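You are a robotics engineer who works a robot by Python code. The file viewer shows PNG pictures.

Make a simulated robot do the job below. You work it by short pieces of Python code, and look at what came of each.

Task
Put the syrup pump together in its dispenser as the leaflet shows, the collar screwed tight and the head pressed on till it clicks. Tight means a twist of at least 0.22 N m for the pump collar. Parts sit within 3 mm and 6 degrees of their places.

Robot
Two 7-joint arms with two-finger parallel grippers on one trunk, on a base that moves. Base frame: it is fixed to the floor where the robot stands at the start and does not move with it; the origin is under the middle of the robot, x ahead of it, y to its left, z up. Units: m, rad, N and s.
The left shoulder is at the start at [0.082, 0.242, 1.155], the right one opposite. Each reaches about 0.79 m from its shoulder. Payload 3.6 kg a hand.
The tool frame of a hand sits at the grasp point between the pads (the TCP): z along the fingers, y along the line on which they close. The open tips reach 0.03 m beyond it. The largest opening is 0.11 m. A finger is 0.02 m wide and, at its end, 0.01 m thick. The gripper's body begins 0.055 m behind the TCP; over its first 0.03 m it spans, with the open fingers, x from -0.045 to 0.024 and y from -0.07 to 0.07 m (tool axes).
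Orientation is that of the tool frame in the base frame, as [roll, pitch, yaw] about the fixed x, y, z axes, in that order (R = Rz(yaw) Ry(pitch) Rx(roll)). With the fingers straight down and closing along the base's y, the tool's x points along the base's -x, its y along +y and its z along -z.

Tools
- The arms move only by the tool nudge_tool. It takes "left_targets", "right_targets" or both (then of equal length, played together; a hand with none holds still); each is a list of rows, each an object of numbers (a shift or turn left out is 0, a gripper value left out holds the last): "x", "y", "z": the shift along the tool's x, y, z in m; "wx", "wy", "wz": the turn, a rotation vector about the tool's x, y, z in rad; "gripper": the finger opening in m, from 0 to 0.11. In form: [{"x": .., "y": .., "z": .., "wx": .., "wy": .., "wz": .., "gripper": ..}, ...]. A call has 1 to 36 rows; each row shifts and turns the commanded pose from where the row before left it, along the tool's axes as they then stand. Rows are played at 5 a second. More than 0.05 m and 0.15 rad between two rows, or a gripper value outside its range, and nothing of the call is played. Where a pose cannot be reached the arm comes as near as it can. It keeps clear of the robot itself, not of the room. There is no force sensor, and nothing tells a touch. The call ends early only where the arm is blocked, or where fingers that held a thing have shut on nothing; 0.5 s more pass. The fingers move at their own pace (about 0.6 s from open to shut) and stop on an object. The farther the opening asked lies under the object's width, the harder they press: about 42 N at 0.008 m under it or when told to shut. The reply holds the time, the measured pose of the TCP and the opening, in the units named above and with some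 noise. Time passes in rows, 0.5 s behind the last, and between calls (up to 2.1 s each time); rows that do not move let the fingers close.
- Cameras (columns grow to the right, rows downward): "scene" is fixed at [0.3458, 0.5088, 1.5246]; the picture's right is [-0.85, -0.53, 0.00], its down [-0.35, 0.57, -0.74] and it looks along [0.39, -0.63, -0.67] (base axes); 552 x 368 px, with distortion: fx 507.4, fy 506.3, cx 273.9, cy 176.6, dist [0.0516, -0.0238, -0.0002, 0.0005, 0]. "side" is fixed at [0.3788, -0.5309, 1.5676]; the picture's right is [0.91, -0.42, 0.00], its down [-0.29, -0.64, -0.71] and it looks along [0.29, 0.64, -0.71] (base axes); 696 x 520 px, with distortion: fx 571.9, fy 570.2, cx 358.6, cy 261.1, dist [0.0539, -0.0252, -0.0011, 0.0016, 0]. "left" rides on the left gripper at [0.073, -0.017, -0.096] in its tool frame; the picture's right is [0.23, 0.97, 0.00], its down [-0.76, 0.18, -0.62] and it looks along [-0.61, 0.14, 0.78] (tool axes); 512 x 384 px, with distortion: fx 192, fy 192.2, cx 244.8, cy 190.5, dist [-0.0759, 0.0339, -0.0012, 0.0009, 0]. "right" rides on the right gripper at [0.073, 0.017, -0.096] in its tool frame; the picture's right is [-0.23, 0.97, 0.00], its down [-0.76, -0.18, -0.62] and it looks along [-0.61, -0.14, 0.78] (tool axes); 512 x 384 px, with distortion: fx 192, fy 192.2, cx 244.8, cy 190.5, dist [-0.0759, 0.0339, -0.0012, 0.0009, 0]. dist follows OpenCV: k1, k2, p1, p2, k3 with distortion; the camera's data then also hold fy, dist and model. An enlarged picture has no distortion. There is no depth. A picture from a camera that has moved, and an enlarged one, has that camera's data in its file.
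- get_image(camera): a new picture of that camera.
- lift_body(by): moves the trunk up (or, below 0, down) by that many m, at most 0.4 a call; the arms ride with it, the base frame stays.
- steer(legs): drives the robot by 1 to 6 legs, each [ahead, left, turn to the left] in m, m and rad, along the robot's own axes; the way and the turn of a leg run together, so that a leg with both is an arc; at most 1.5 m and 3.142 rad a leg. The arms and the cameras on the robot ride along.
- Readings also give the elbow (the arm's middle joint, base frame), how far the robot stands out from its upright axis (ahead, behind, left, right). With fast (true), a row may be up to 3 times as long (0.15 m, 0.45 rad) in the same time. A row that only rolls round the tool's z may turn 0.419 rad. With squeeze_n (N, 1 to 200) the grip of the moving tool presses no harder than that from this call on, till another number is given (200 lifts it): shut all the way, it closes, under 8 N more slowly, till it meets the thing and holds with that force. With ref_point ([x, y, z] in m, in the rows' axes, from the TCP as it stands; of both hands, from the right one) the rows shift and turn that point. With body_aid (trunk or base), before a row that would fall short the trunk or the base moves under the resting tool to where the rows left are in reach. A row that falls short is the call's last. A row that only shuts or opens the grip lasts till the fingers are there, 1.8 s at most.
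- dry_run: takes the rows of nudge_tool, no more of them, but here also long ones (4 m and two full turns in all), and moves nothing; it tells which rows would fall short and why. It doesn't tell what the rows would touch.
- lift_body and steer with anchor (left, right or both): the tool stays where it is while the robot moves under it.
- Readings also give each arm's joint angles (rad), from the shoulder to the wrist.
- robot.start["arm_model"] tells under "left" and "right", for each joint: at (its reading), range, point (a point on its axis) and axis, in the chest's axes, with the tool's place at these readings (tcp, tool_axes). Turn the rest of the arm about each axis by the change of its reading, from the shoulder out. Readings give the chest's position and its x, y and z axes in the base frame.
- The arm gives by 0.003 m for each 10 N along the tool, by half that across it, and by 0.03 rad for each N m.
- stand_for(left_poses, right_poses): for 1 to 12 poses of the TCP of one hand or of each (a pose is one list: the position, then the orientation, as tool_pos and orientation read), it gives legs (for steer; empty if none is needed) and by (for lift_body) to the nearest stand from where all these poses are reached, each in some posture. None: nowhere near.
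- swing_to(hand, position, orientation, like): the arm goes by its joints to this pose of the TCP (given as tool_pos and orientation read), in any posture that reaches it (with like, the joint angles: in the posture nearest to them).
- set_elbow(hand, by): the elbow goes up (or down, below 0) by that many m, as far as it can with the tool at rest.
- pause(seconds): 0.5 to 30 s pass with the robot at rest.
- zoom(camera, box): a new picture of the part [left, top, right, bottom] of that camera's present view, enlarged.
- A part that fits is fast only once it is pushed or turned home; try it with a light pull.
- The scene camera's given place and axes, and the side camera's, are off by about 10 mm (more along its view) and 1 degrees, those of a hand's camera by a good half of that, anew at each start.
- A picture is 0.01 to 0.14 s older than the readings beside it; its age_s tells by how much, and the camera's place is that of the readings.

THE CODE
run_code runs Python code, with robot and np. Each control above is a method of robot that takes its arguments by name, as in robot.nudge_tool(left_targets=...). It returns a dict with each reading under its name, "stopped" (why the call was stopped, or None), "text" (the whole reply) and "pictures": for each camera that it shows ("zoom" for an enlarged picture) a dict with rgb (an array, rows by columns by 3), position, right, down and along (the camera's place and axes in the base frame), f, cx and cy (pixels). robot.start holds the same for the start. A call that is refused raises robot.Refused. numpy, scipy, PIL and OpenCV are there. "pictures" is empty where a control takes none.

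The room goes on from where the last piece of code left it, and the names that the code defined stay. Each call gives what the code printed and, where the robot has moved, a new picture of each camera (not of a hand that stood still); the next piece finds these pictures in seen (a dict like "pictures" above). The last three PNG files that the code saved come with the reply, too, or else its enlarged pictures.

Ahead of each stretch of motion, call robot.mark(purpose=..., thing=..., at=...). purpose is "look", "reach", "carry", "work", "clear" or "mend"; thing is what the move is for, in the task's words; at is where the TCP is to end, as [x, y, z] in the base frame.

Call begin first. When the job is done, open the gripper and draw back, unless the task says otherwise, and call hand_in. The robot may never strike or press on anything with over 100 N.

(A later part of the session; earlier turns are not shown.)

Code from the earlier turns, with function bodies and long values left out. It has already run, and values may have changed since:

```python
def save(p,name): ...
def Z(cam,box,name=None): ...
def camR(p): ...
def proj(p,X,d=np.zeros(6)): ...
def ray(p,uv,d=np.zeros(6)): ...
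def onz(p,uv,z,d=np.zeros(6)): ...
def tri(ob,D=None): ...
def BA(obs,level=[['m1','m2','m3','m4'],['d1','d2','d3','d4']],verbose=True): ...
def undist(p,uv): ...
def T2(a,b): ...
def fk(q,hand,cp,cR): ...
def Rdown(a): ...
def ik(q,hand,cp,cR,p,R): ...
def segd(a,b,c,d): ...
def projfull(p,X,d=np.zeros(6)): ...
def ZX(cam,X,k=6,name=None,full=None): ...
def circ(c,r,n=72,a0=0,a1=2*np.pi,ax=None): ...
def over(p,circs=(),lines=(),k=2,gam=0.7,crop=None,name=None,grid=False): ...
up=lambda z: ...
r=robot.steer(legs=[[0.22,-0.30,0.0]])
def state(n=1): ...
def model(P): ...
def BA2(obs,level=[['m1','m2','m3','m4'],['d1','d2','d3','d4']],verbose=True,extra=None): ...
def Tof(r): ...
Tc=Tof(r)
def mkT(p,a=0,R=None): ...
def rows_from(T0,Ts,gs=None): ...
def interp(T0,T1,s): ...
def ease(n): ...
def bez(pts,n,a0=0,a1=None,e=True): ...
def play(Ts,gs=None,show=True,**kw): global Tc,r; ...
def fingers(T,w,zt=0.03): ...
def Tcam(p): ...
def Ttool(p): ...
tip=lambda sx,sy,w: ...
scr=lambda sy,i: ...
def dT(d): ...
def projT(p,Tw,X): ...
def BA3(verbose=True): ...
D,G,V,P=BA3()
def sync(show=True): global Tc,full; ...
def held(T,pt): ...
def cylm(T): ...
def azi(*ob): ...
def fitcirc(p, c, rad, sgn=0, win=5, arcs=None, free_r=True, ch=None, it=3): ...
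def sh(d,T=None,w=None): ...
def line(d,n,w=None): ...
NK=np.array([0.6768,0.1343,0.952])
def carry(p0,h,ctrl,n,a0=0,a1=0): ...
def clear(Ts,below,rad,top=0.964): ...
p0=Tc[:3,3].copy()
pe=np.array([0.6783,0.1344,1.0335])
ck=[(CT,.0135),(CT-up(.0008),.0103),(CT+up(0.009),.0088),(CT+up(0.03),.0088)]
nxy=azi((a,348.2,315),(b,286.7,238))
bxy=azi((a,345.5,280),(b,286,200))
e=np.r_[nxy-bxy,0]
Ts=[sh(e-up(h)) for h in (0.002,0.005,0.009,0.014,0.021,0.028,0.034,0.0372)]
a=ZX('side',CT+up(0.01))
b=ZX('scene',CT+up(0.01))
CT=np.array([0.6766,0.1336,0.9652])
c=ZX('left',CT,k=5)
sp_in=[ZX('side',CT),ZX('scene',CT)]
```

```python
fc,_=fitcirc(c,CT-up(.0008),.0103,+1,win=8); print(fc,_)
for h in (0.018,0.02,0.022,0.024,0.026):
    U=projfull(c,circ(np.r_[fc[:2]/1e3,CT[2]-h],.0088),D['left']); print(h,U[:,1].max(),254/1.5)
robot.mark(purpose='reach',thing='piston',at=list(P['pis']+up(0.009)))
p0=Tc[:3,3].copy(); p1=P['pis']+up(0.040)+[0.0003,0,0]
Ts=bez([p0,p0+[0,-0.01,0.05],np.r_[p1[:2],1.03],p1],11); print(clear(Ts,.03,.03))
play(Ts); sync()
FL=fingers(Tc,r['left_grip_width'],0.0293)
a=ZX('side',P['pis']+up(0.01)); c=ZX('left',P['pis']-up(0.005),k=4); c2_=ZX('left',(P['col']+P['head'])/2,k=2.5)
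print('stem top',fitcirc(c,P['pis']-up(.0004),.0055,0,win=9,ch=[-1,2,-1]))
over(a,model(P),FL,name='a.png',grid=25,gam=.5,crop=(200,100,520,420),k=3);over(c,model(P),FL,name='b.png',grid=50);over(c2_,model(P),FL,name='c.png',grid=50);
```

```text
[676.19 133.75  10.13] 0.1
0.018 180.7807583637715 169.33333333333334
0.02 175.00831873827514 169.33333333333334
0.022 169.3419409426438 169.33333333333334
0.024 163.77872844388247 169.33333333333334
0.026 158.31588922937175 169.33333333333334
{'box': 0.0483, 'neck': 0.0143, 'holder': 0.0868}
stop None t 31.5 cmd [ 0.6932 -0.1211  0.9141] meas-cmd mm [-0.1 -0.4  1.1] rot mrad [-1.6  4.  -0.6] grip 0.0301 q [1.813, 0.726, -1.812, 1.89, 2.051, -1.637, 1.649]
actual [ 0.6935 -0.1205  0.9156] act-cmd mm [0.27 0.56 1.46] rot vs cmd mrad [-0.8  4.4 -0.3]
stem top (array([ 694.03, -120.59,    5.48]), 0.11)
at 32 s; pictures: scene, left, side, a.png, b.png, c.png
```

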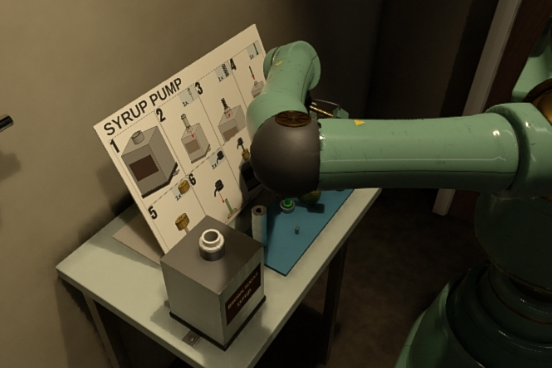

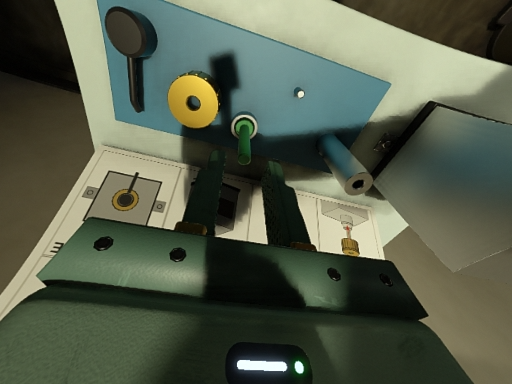

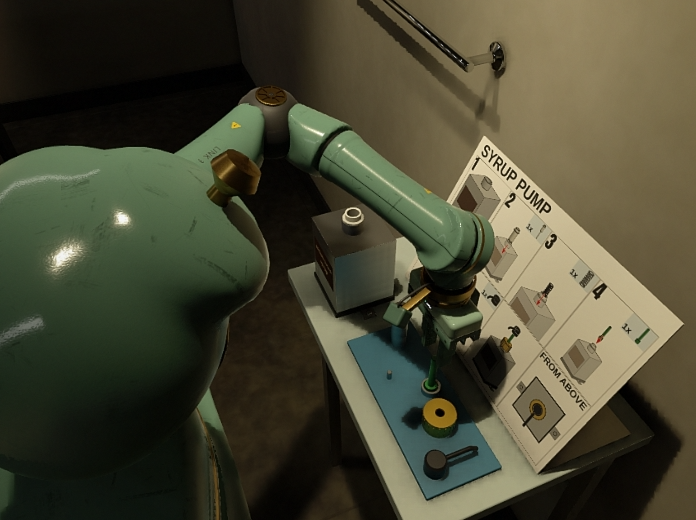

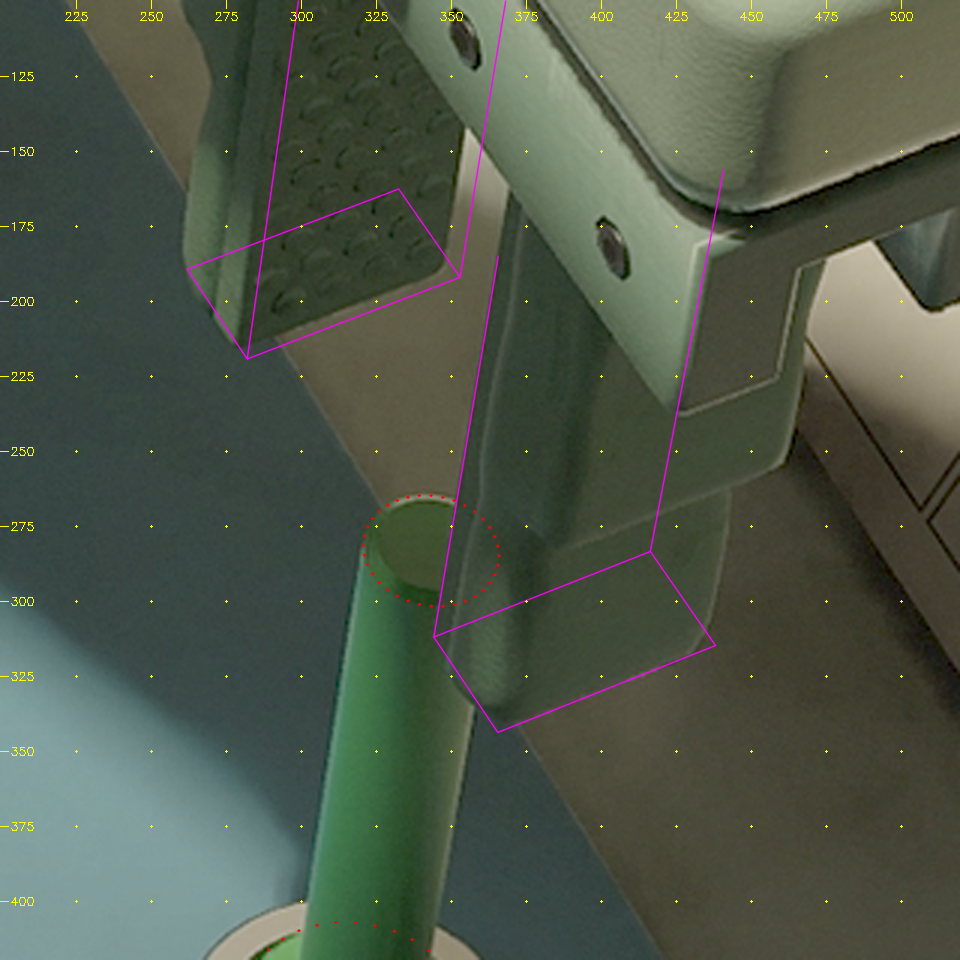

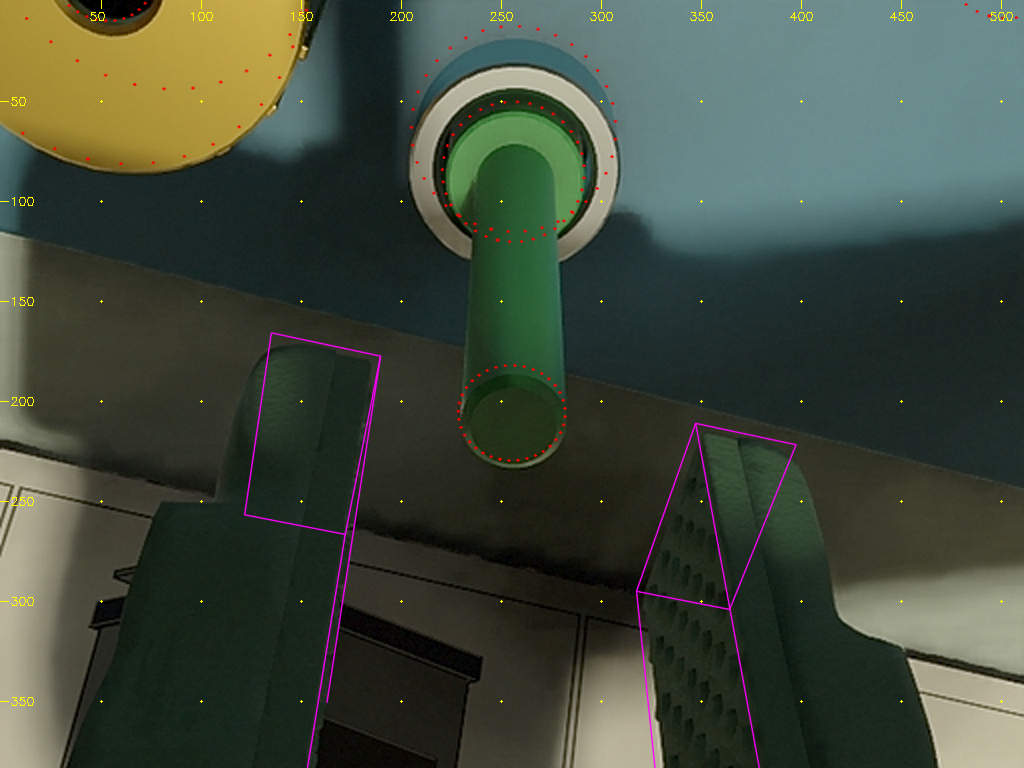

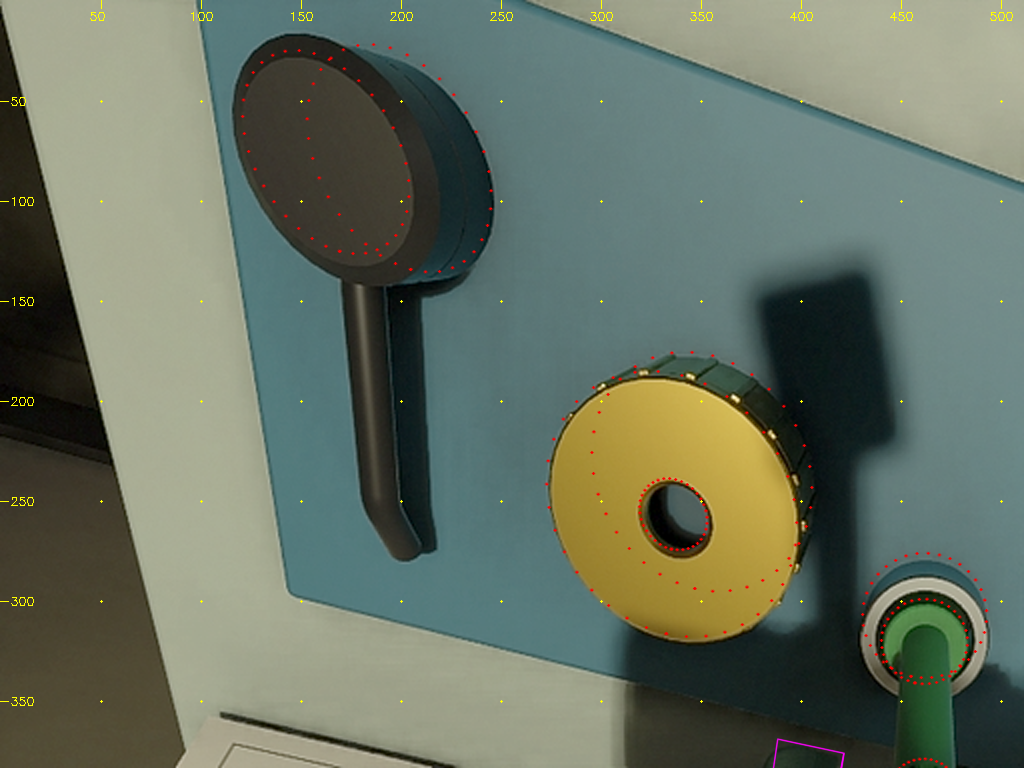

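```python
headpic=c2_
ra=ZX('side',CT+up(0.02)); rb=ZX('scene',CT+up(0.02))
def centre(p,c,rad,sgn=1,**k):
    fc,e=fitcirc(p,c,rad,sgn,**k); return projfull(p,np.r_[fc[:2]/1e3,c[2]],D[p['cam']]),fc,e
ua=centre(ra,CT-up(.0005),.0103,win=6);ub=centre(rb,CT-up(.0005),.0103,win=6);print(ua,ub)
BXY=azi((ra,*ua[0]),(rb,*ub[0])); print(BXY)
Ts=line([0.0003,0,-0.032],5)
play(Ts+[Ts[-1]],[0.03,0.028,0.025,0.022,0.022,0.0],squeeze_n=22); sync()
assert 0.008<r['left_grip_width']<0.0125
T_pg=Tc.copy()
robot.mark(purpose='carry',thing='piston',at=list(CT+up(0.071)))
p0=Tc[:3,3].copy(); pe=np.array([0.678,0.1340,1.0655])
Ts=carry(p0,0.025,[p0+up(0.23),pe+[0,-0.02,0.05],pe],16); print(clear(Ts,.0935,.011))
for T in Ts: T[:3,:3]=Tc[:3,:3]
play(Ts); sync()
a=ZX('side',CT+up(0.02)); b=ZX('scene',CT+up(0.02)); c=ZX('left',CT+up(0.02),k=4)
CB=np.r_[BXY,CT[2]]
ck=[(CB,.0135),(CB-up(.0008),.0103),(CB+up(0.008),.0098),(CB+up(0.024),.0098)]
over(a,ck,name='a.png',grid=25,gam=.6,crop=(250,90,450,380),k=4);over(b,ck,name='b.png',grid=25,gam=.6,crop=(170,30,390,310),k=4);over(c,ck[:2],name='c.png',grid=50);
```

```text
(array([348.2599, 319.3497]), array([676.35, 133.12,  10.29]), 0.09) (array([280.983 , 244.9087]), array([676.72, 133.44,  10.28]), 0.05)
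[0.6766 0.1336]
stop None t 33.8 cmd [ 0.6938 -0.1205  0.8836] meas-cmd mm [ 0.4 -0.5  0.1] rot mrad [ 4.4 -2.4 -0.4] grip 0.0098 q [1.74, 0.709, -1.826, 1.866, 1.96, -1.587, 1.635]
actual [ 0.6927 -0.1219  0.8841] act-cmd mm [-1.05 -1.43  0.57] rot vs cmd mrad [ 6.1 -3.6 -0.2]
{'box': 0.042, 'neck': 0.008, 'holder': 0.0917}
stop None t 37.5 cmd [0.678  0.134  1.0655] meas-cmd mm [ 0.8  2.7 -3. ] rot mrad [-8.8 -2.8  1. ] grip 0.0098 q [2.175, 1.279, -1.78, 1.721, 2.485, -2.178, 1.204]
actual [0.6791 0.1354 1.0638] act-cmd mm [ 1.09  1.36 -1.7 ] rot vs cmd mrad [-5.8 -2.3 -2.2]
at 37 s; pictures: scene, left, side, a.png, b.png, c.png
```

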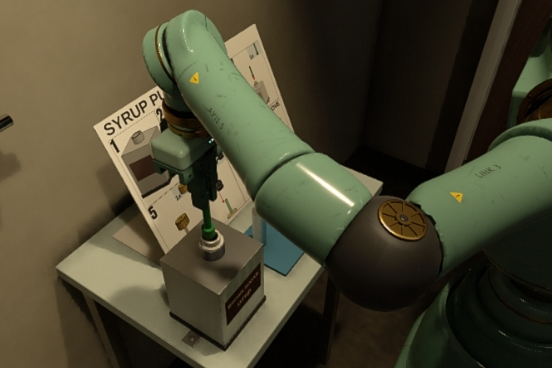

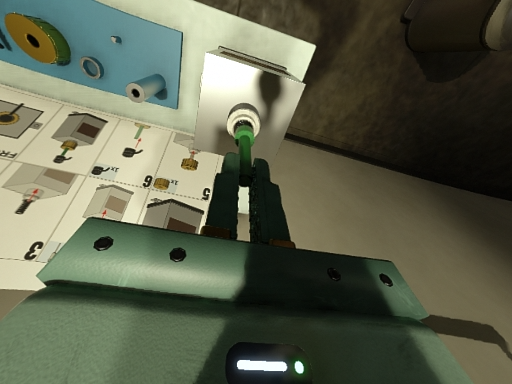

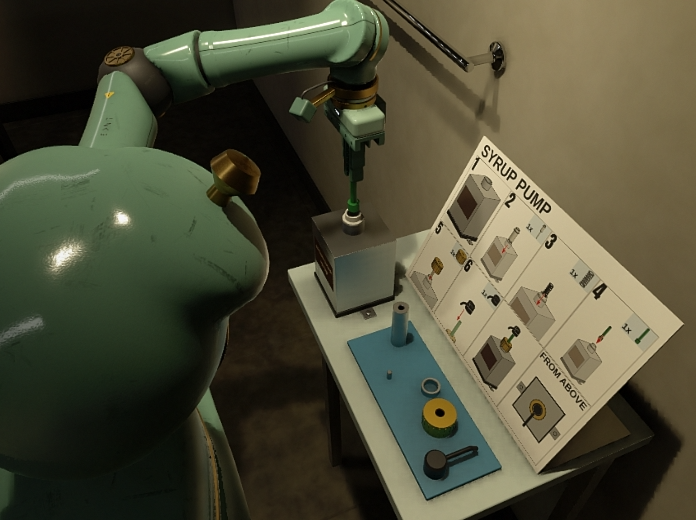

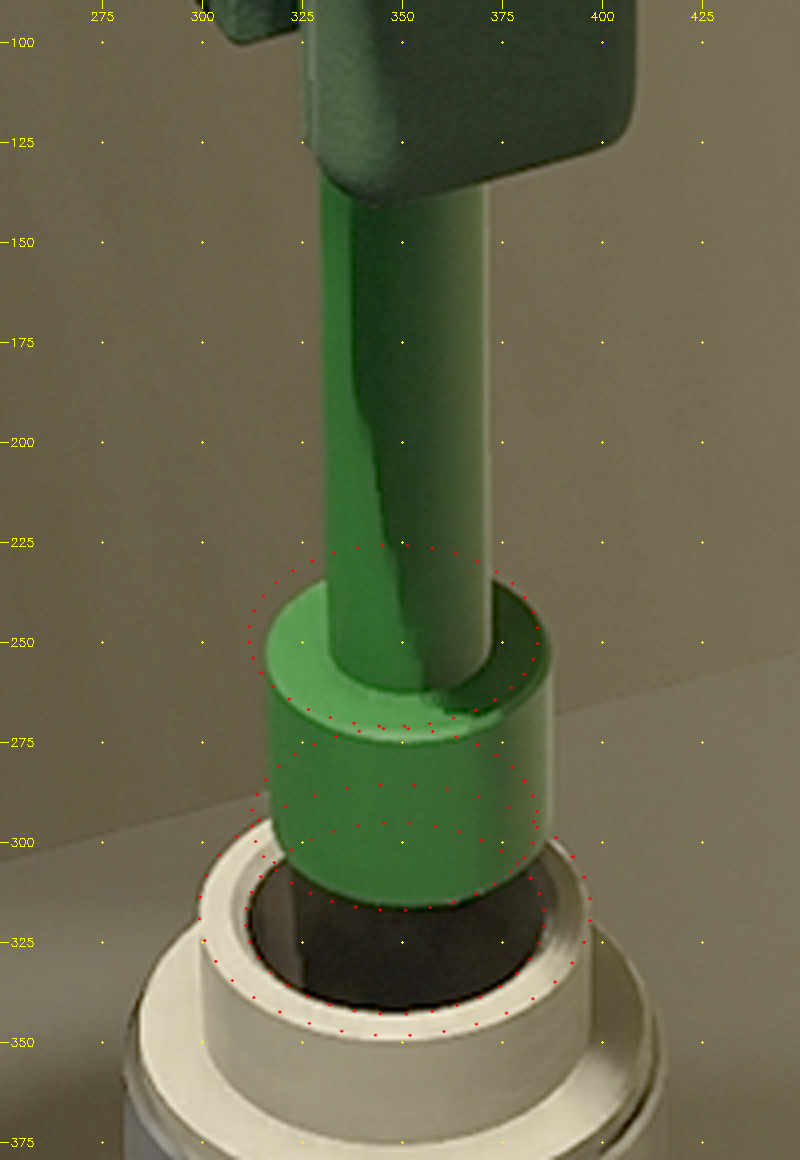

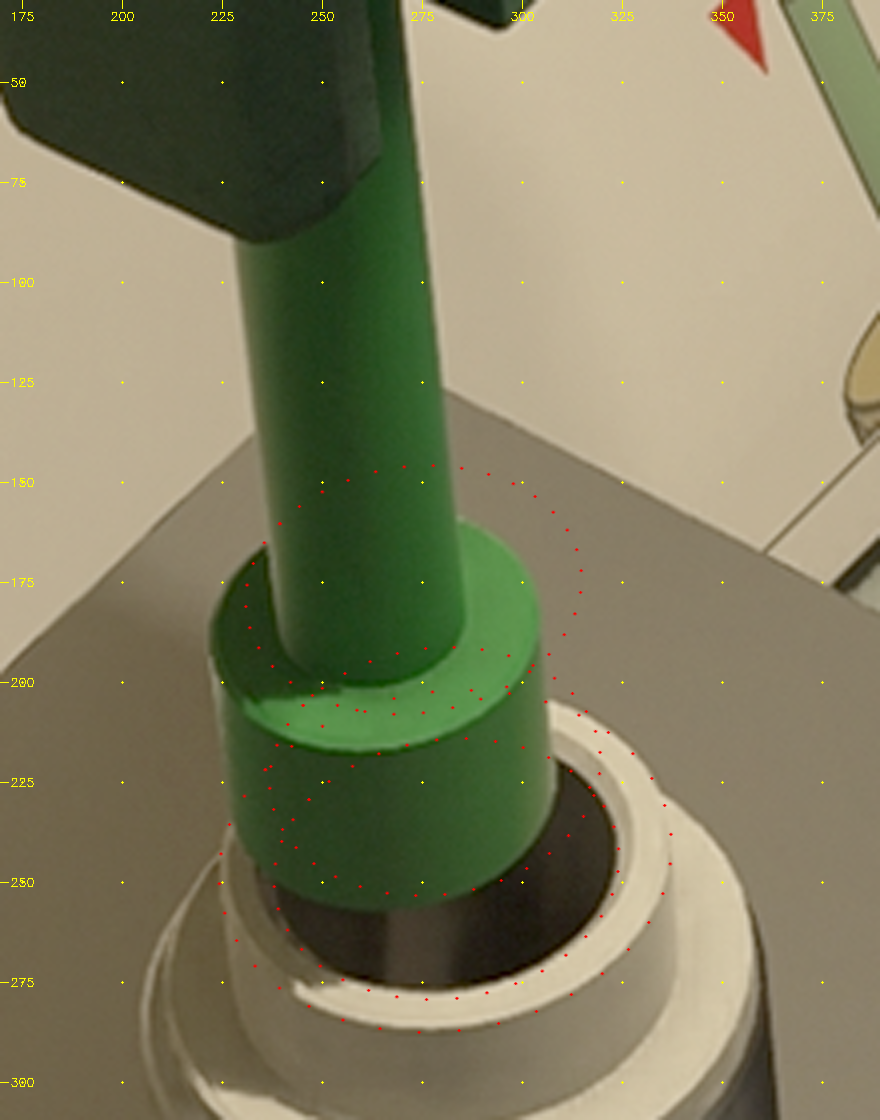

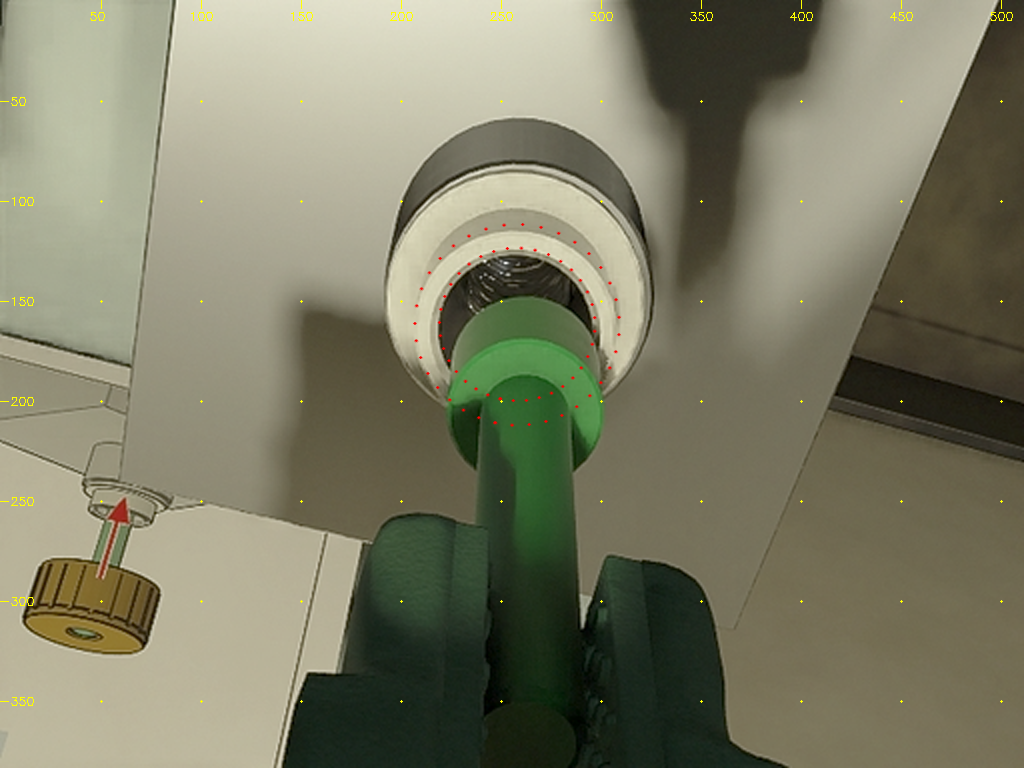

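```python
def gmid(p,v,u0=180,u1=440,hw=3):
    im=p['rgb'][v-hw:v+hw+1,u0:u1].astype(float)+4
    g=(im[...,1]/im[...,0]).mean(0); m=np.where(g>1.02)[0]
    return u0+m[0],u0+m[-1]
print(gmid(a,270),gmid(b,208),gmid(a,150),gmid(b,100))
hxy=azi((a,352,270),(b,265.5,208)); sxy=azi((a,350.6,150),(b,252.7,100)); print(hxy,sxy,BXY)
e=np.r_[BXY-hxy,0]
play([sh(e*0.6-up(0.002)),sh(e-up(0.0045))]); sync()
a=ZX('side',CT+up(0.02)); b=ZX('scene',CT+up(0.02))
ck=[(CB,.0135),(CB-up(.0008),.0103),(CB+up(0.003),.0097),(CB+up(0.018),.0097)]
over(a,ck,name='a.png',grid=25,gam=.6,crop=(270,200,430,370),k=5);over(b,ck,name='b.png',grid=25,gam=.6,crop=(200,130,360,300),k=5);
```

```text
(np.int64(316), np.int64(386)) (np.int64(225), np.int64(306)) (np.int64(329), np.int64(370)) (np.int64(231), np.int64(412))
[0.6785 0.1353] [0.6783 0.1354] [0.6766 0.1336]
stop None t 38.2 cmd [0.6771 0.1337 1.0593] meas-cmd mm [ 0.5  1.1 -0.1] rot mrad [-3.1 -0.5  3.2] grip 0.0098 q [2.166, 1.286, -1.78, 1.737, 2.475, -2.166, 1.206]
actual [0.6765 0.1334 1.0592] act-cmd mm [-0.67 -0.3  -0.06] rot vs cmd mrad [-0.3  0.8  3.3]
at 38 s; pictures: scene, left, side, a.png, b.png
```

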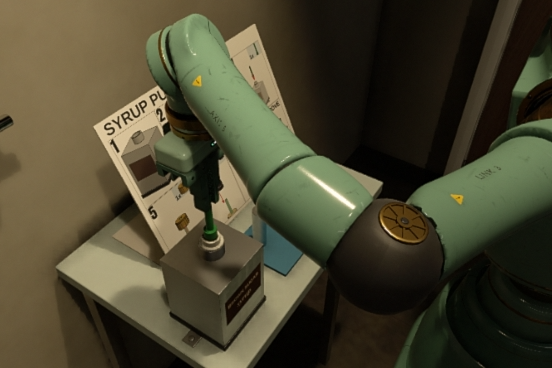

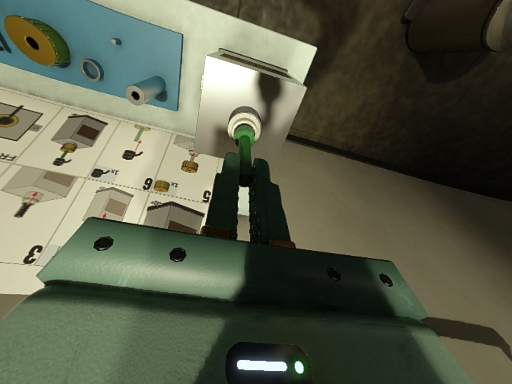

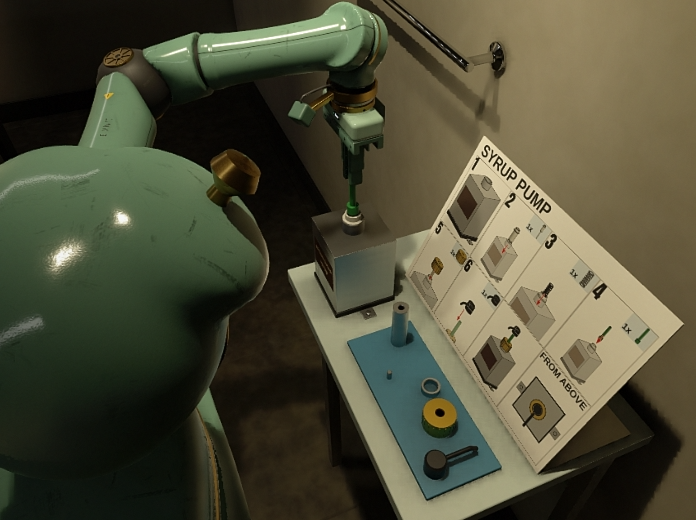

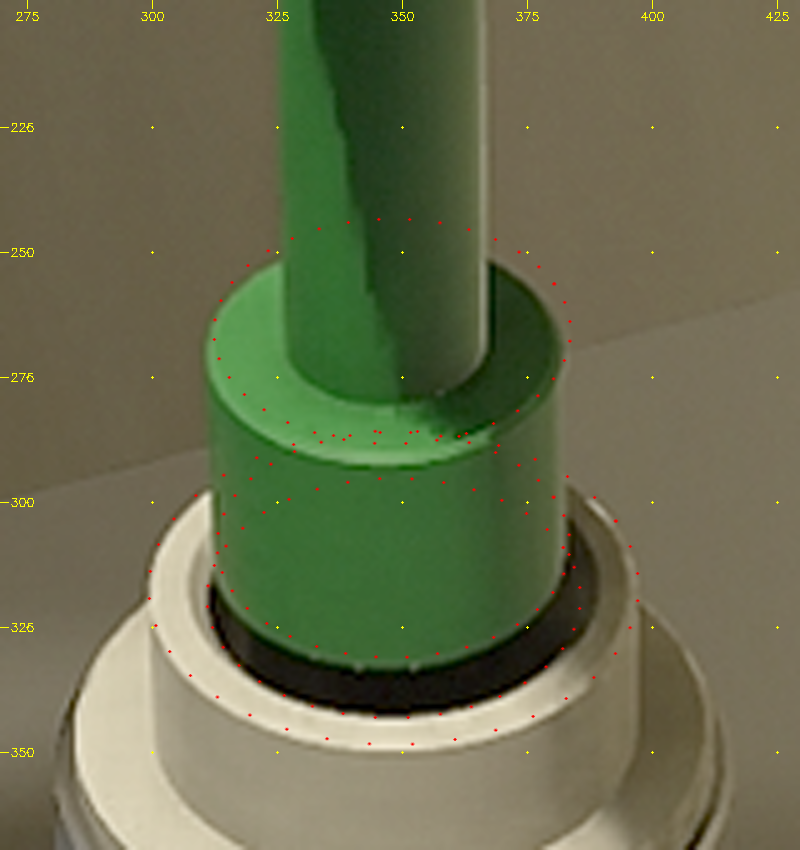

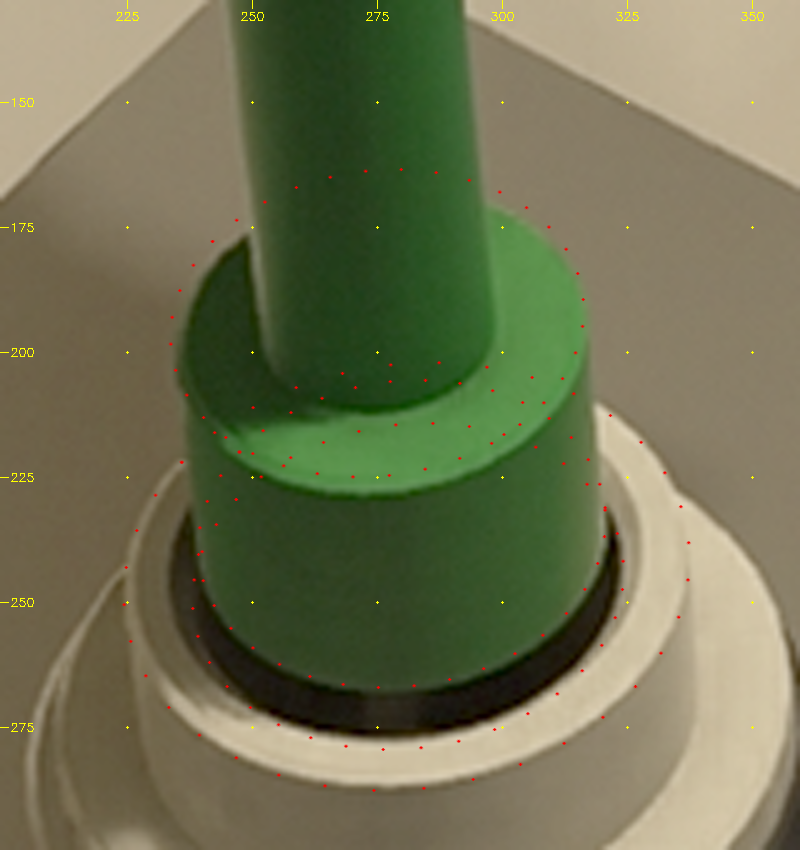

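```python
c0=ZX('left',held(Tc,up(0.04)),k=4)
e=np.array([0.0003,0,0])
play([sh(e-up(h)) for h in (0.002,0.005,0.010,0.016,0.021,0.0232)]); sync()
a=ZX('side',CT+up(0.03)); b=ZX('scene',CT+up(0.03)); c=ZX('left',held(Tc,up(0.04)),k=4)
over(a,name='a.png',k=1.3,gam=.6);over(b,name='b.png',gam=.6,k=1.5);save(np.hstack([c0['rgb'],c['rgb']]),'c.png')
```

```text
stop None t 39.6 cmd [0.6768 0.1334 1.036 ] meas-cmd mm [-1.  -0.8  1.4] rot mrad [-2.7 -1.3 -0.1] grip 0.0098 q [2.108, 1.3, -1.777, 1.759, 2.403, -2.091, 1.166]
actual [0.6764 0.1321 1.0369] act-cmd mm [-0.34 -1.3   0.84] rot vs cmd mrad [-1.3 -2.2 -2.4]
at 40 s; pictures: scene, left, side, a.png, b.png, c.png
```

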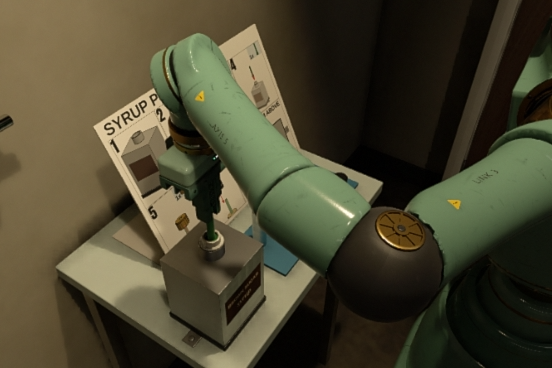

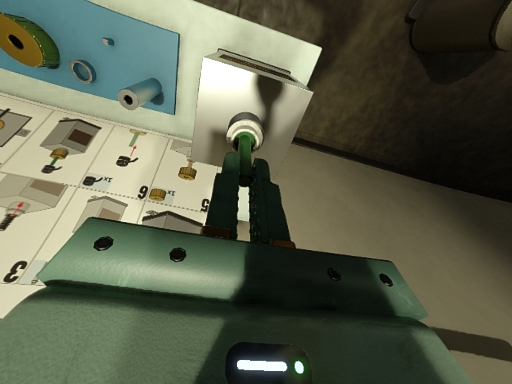

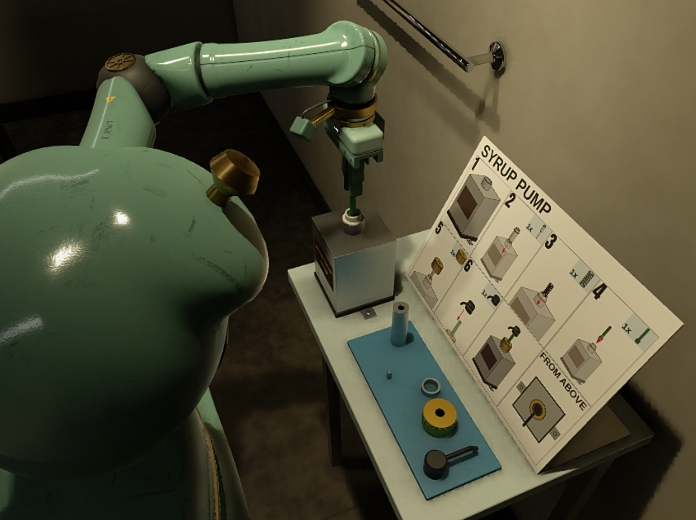

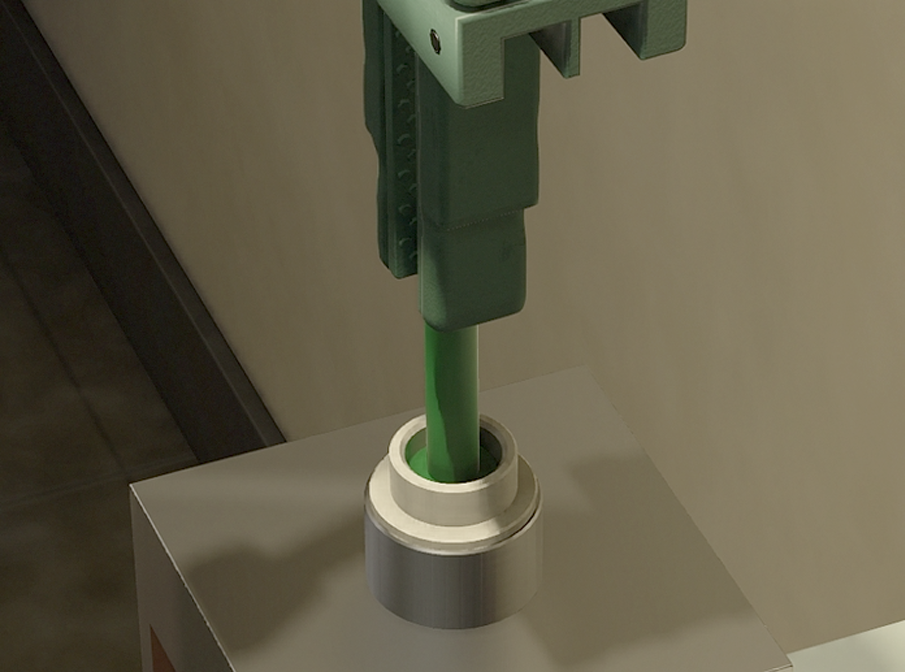

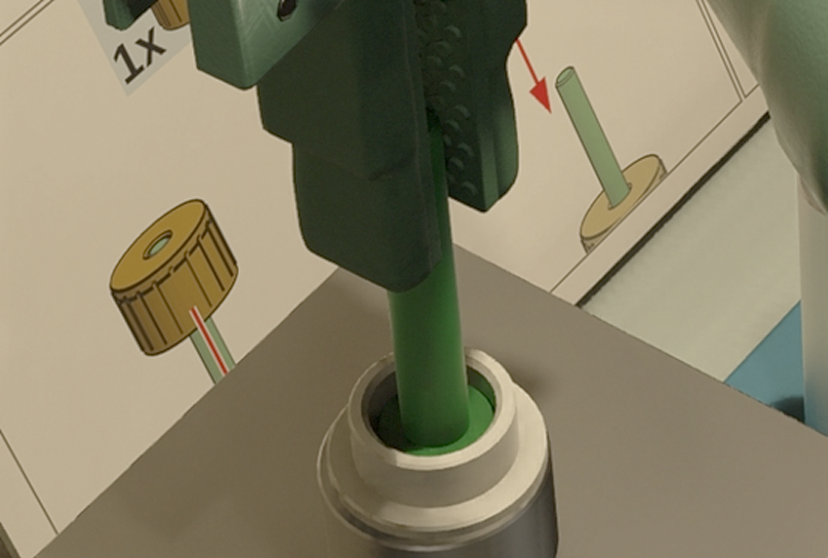

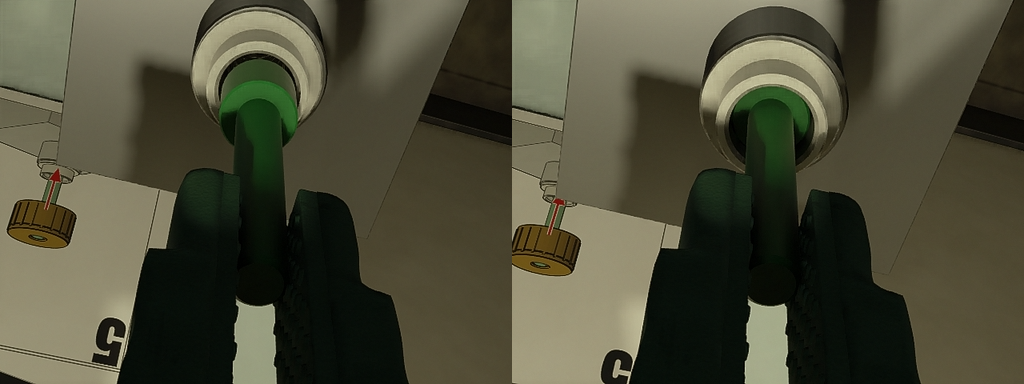

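```python
robot.mark(purpose='clear',thing='piston',at=list(Tc[:3,3]+up(0.03)))
play([Tc.copy()],[0.035],show=False)
robot.mark(purpose='reach',thing='pump collar',at=list(P['col']+up(0.011)))
p0=Tc[:3,3].copy(); p1=P['col']+up(0.041)+[0.0003,0,0]
Ts=carry(p0,0.018,[p0+up(0.085),np.r_[p1[:2],1.09],p1],15,0,0.8); print(np.array([T[:3,3] for T in Ts]))
gs=[0.045,0.055,0.066]+[None]*12
print(robot.dry_run(left_targets=rows_from(Tc,Ts,gs))['text'])
play(Ts,gs); sync()
FL=fingers(Tc,r['left_grip_width'],0.0293)
c=ZX('left',P['col'],k=3)
print('collar',fitcirc(c,P['col']-up(.0003),.024,-1,win=9,ch=[1,0,-1]))
a=ZX('side',CT+up(0.03)); b=ZX('scene',CT+up(0.03))
over(a,[(CB+up(.0625),.0055)],name='a.png',grid=25,gam=.6,crop=(250,110,450,420),k=3);over(b,[(CB+up(.0625),.0055)],name='b.png',grid=25,gam=.6,crop=(170,30,390,350),k=3);over(c,model(P),FL,name='c.png',grid=50);
```

```text
[[ 0.6764  0.1321  1.0466]
 [ 0.6764  0.1294  1.0649]
 [ 0.6763  0.1083  1.08  ]
 [ 0.6762  0.076   1.0856]
 [ 0.676   0.0383  1.0839]
 [ 0.6758 -0.002   1.0754]
 [ 0.6756 -0.0427  1.0603]
 [ 0.6754 -0.0811  1.0388]
 [ 0.6753 -0.1146  1.0113]
 [ 0.6752 -0.141   0.9796]
 [ 0.6751 -0.159   0.9465]
 [ 0.675  -0.1694  0.9154]
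 [ 0.675  -0.1741  0.8893]
 [ 0.675  -0.1755  0.8705]
 [ 0.675  -0.1757  0.8608]]
every row is in reach
stop None t 43.8 cmd [ 0.675  -0.1757  0.8608] meas-cmd mm [-0.8  2.9 -2.6] rot mrad [-0.4  5.4  5.6] grip 0.0655 q [1.794, 0.543, -1.976, 1.862, 1.909, -1.417, 2.532]
actual [ 0.6757 -0.1727  0.8591] act-cmd mm [ 0.65  3.   -1.77] rot vs cmd mrad [2.2 7.4 5.5]
collar (array([ 675.69, -175.27,   24.12]), 0.42)
at 44 s; pictures: scene, left, side, a.png, b.png, c.png
```

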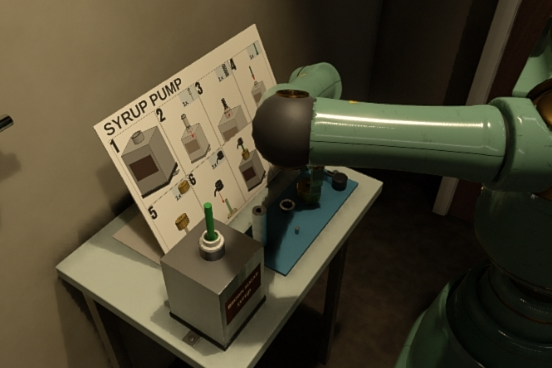

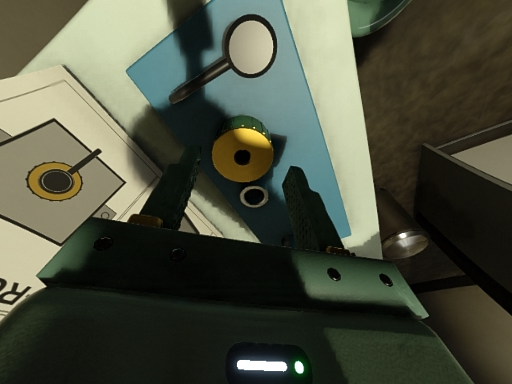

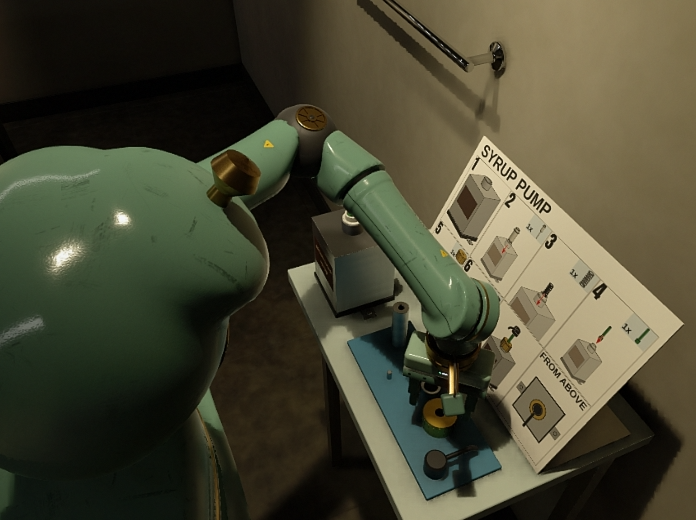

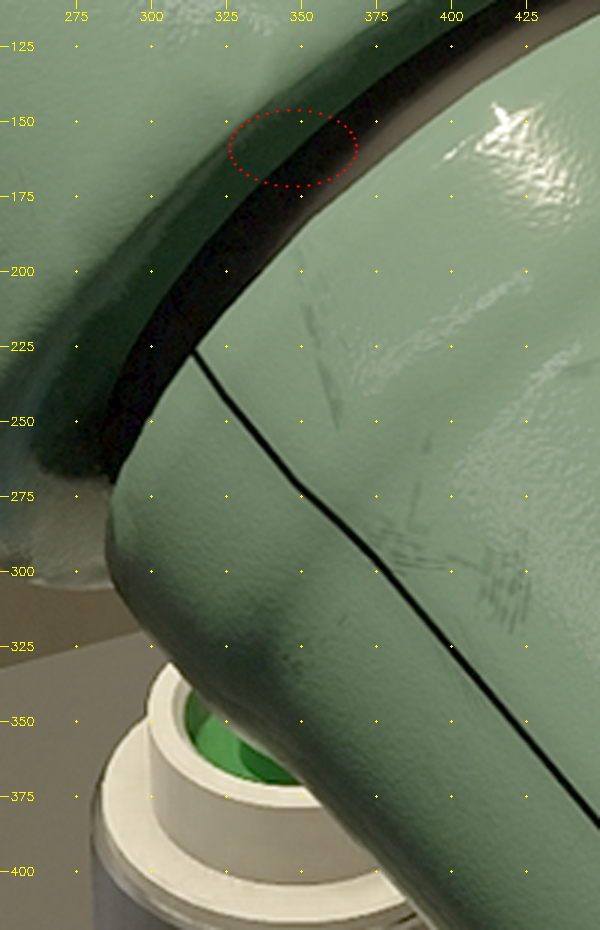

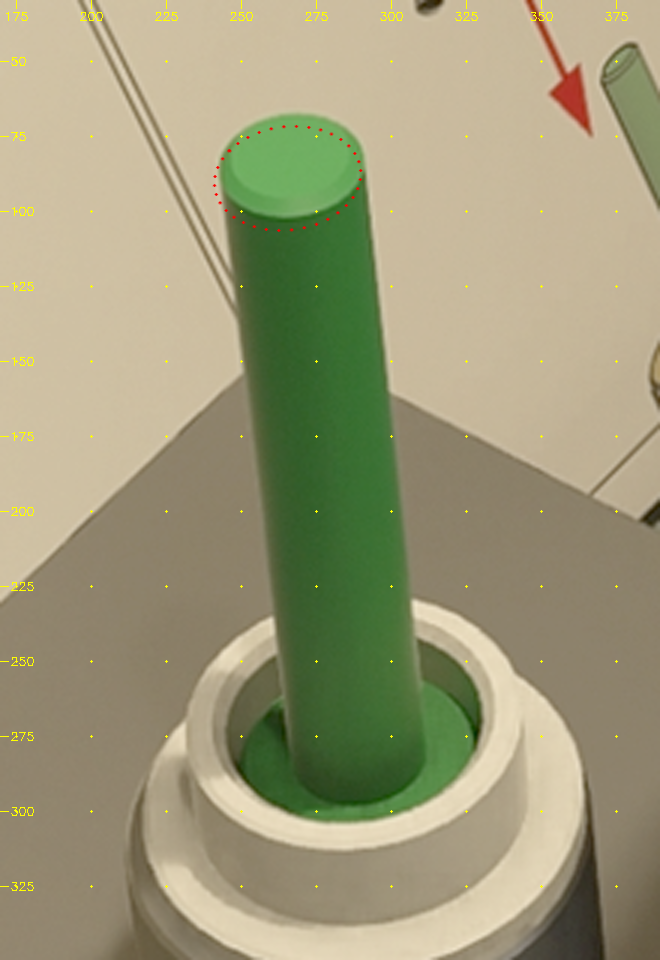

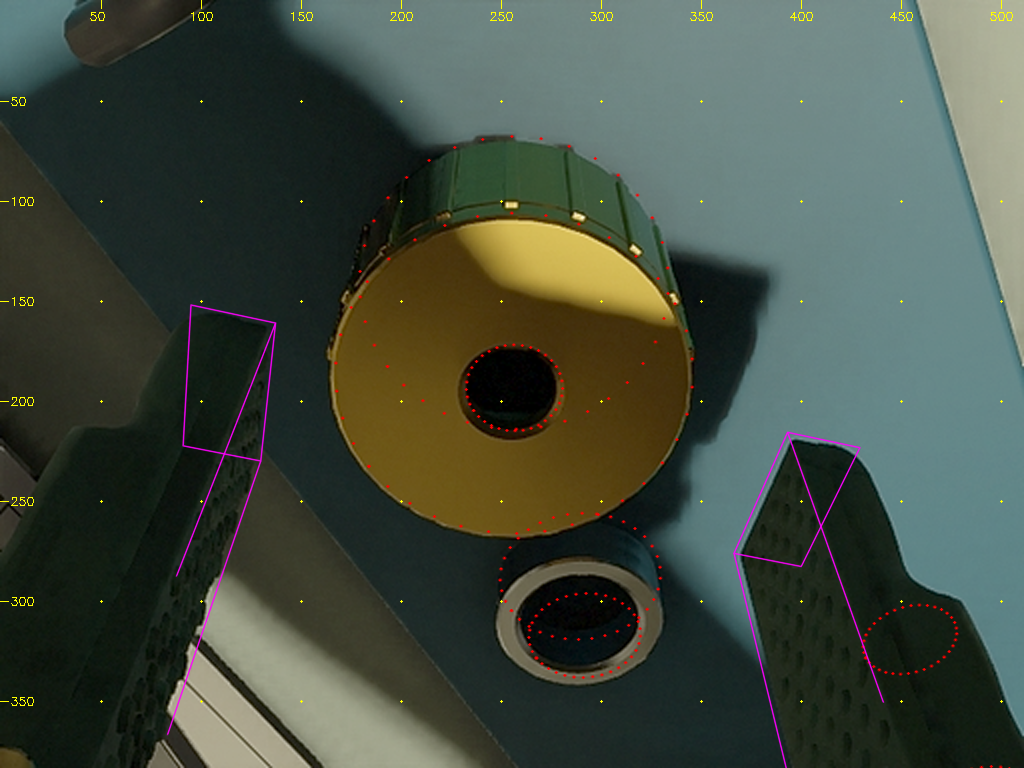

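```python
headpic2=ZX('left',P['head']+[0.025,0,0],k=2.5)
T1=mkT([0.6755,-0.1752,0.8308],0.8); T1[:3,:3]=interp(Tc,T1,0.7)[:3,:3]
play([sh(np.r_[(T1[:2,3]-Tc[:2,3])*(min(1,2*s)-s),0],interp(Tc,T1,s)) for s in ease(5)],[None,None,0.063,0.06,0.058]); sync()
FL=fingers(Tc,r['left_grip_width'],0.0293)
c=ZX('left',P['col'],k=3); a=ZX('side',P['col']+up(.02))
fc,e=fitcirc(c,P['col']-up(.0003),.024,-1,win=9,ch=[1,0,-1]); print('collar',fc,e,'in tool',np.linalg.inv(Tc)@np.r_[fc[:2]/1e3,P['col'][2],1])
fh,e=fitcirc(c,P['col']-up(.0008),.0063,1,win=7); print('hole',fh,e)
over(c,model(P),FL,name='c.png',grid=50);over(a,model(P),FL,name='a.png',grid=50,crop=(150,100,550,450),gam=.5);over(headpic2,model(P),name='b.png',grid=50);
```

```text
stop None t 45.2 cmd [ 0.6755 -0.1752  0.8308] meas-cmd mm [ 0.6 -0.4 -0.1] rot mrad [-2.5 -4.1  0.9] grip 0.0595 q [1.731, 0.522, -1.988, 1.826, 1.831, -1.374, 2.525]
actual [ 0.6757 -0.1775  0.8307] act-cmd mm [ 0.17 -2.34 -0.13] rot vs cmd mrad [-0.6 -6.6  1. ]
collar [ 674.46 -177.65   23.79] 0.2 in tool [0.001  0.0008 0.0108 1.    ]
hole [ 674.57 -177.33    7.2 ] 0.08
at 45 s; pictures: scene, left, side, c.png, a.png, b.png
```

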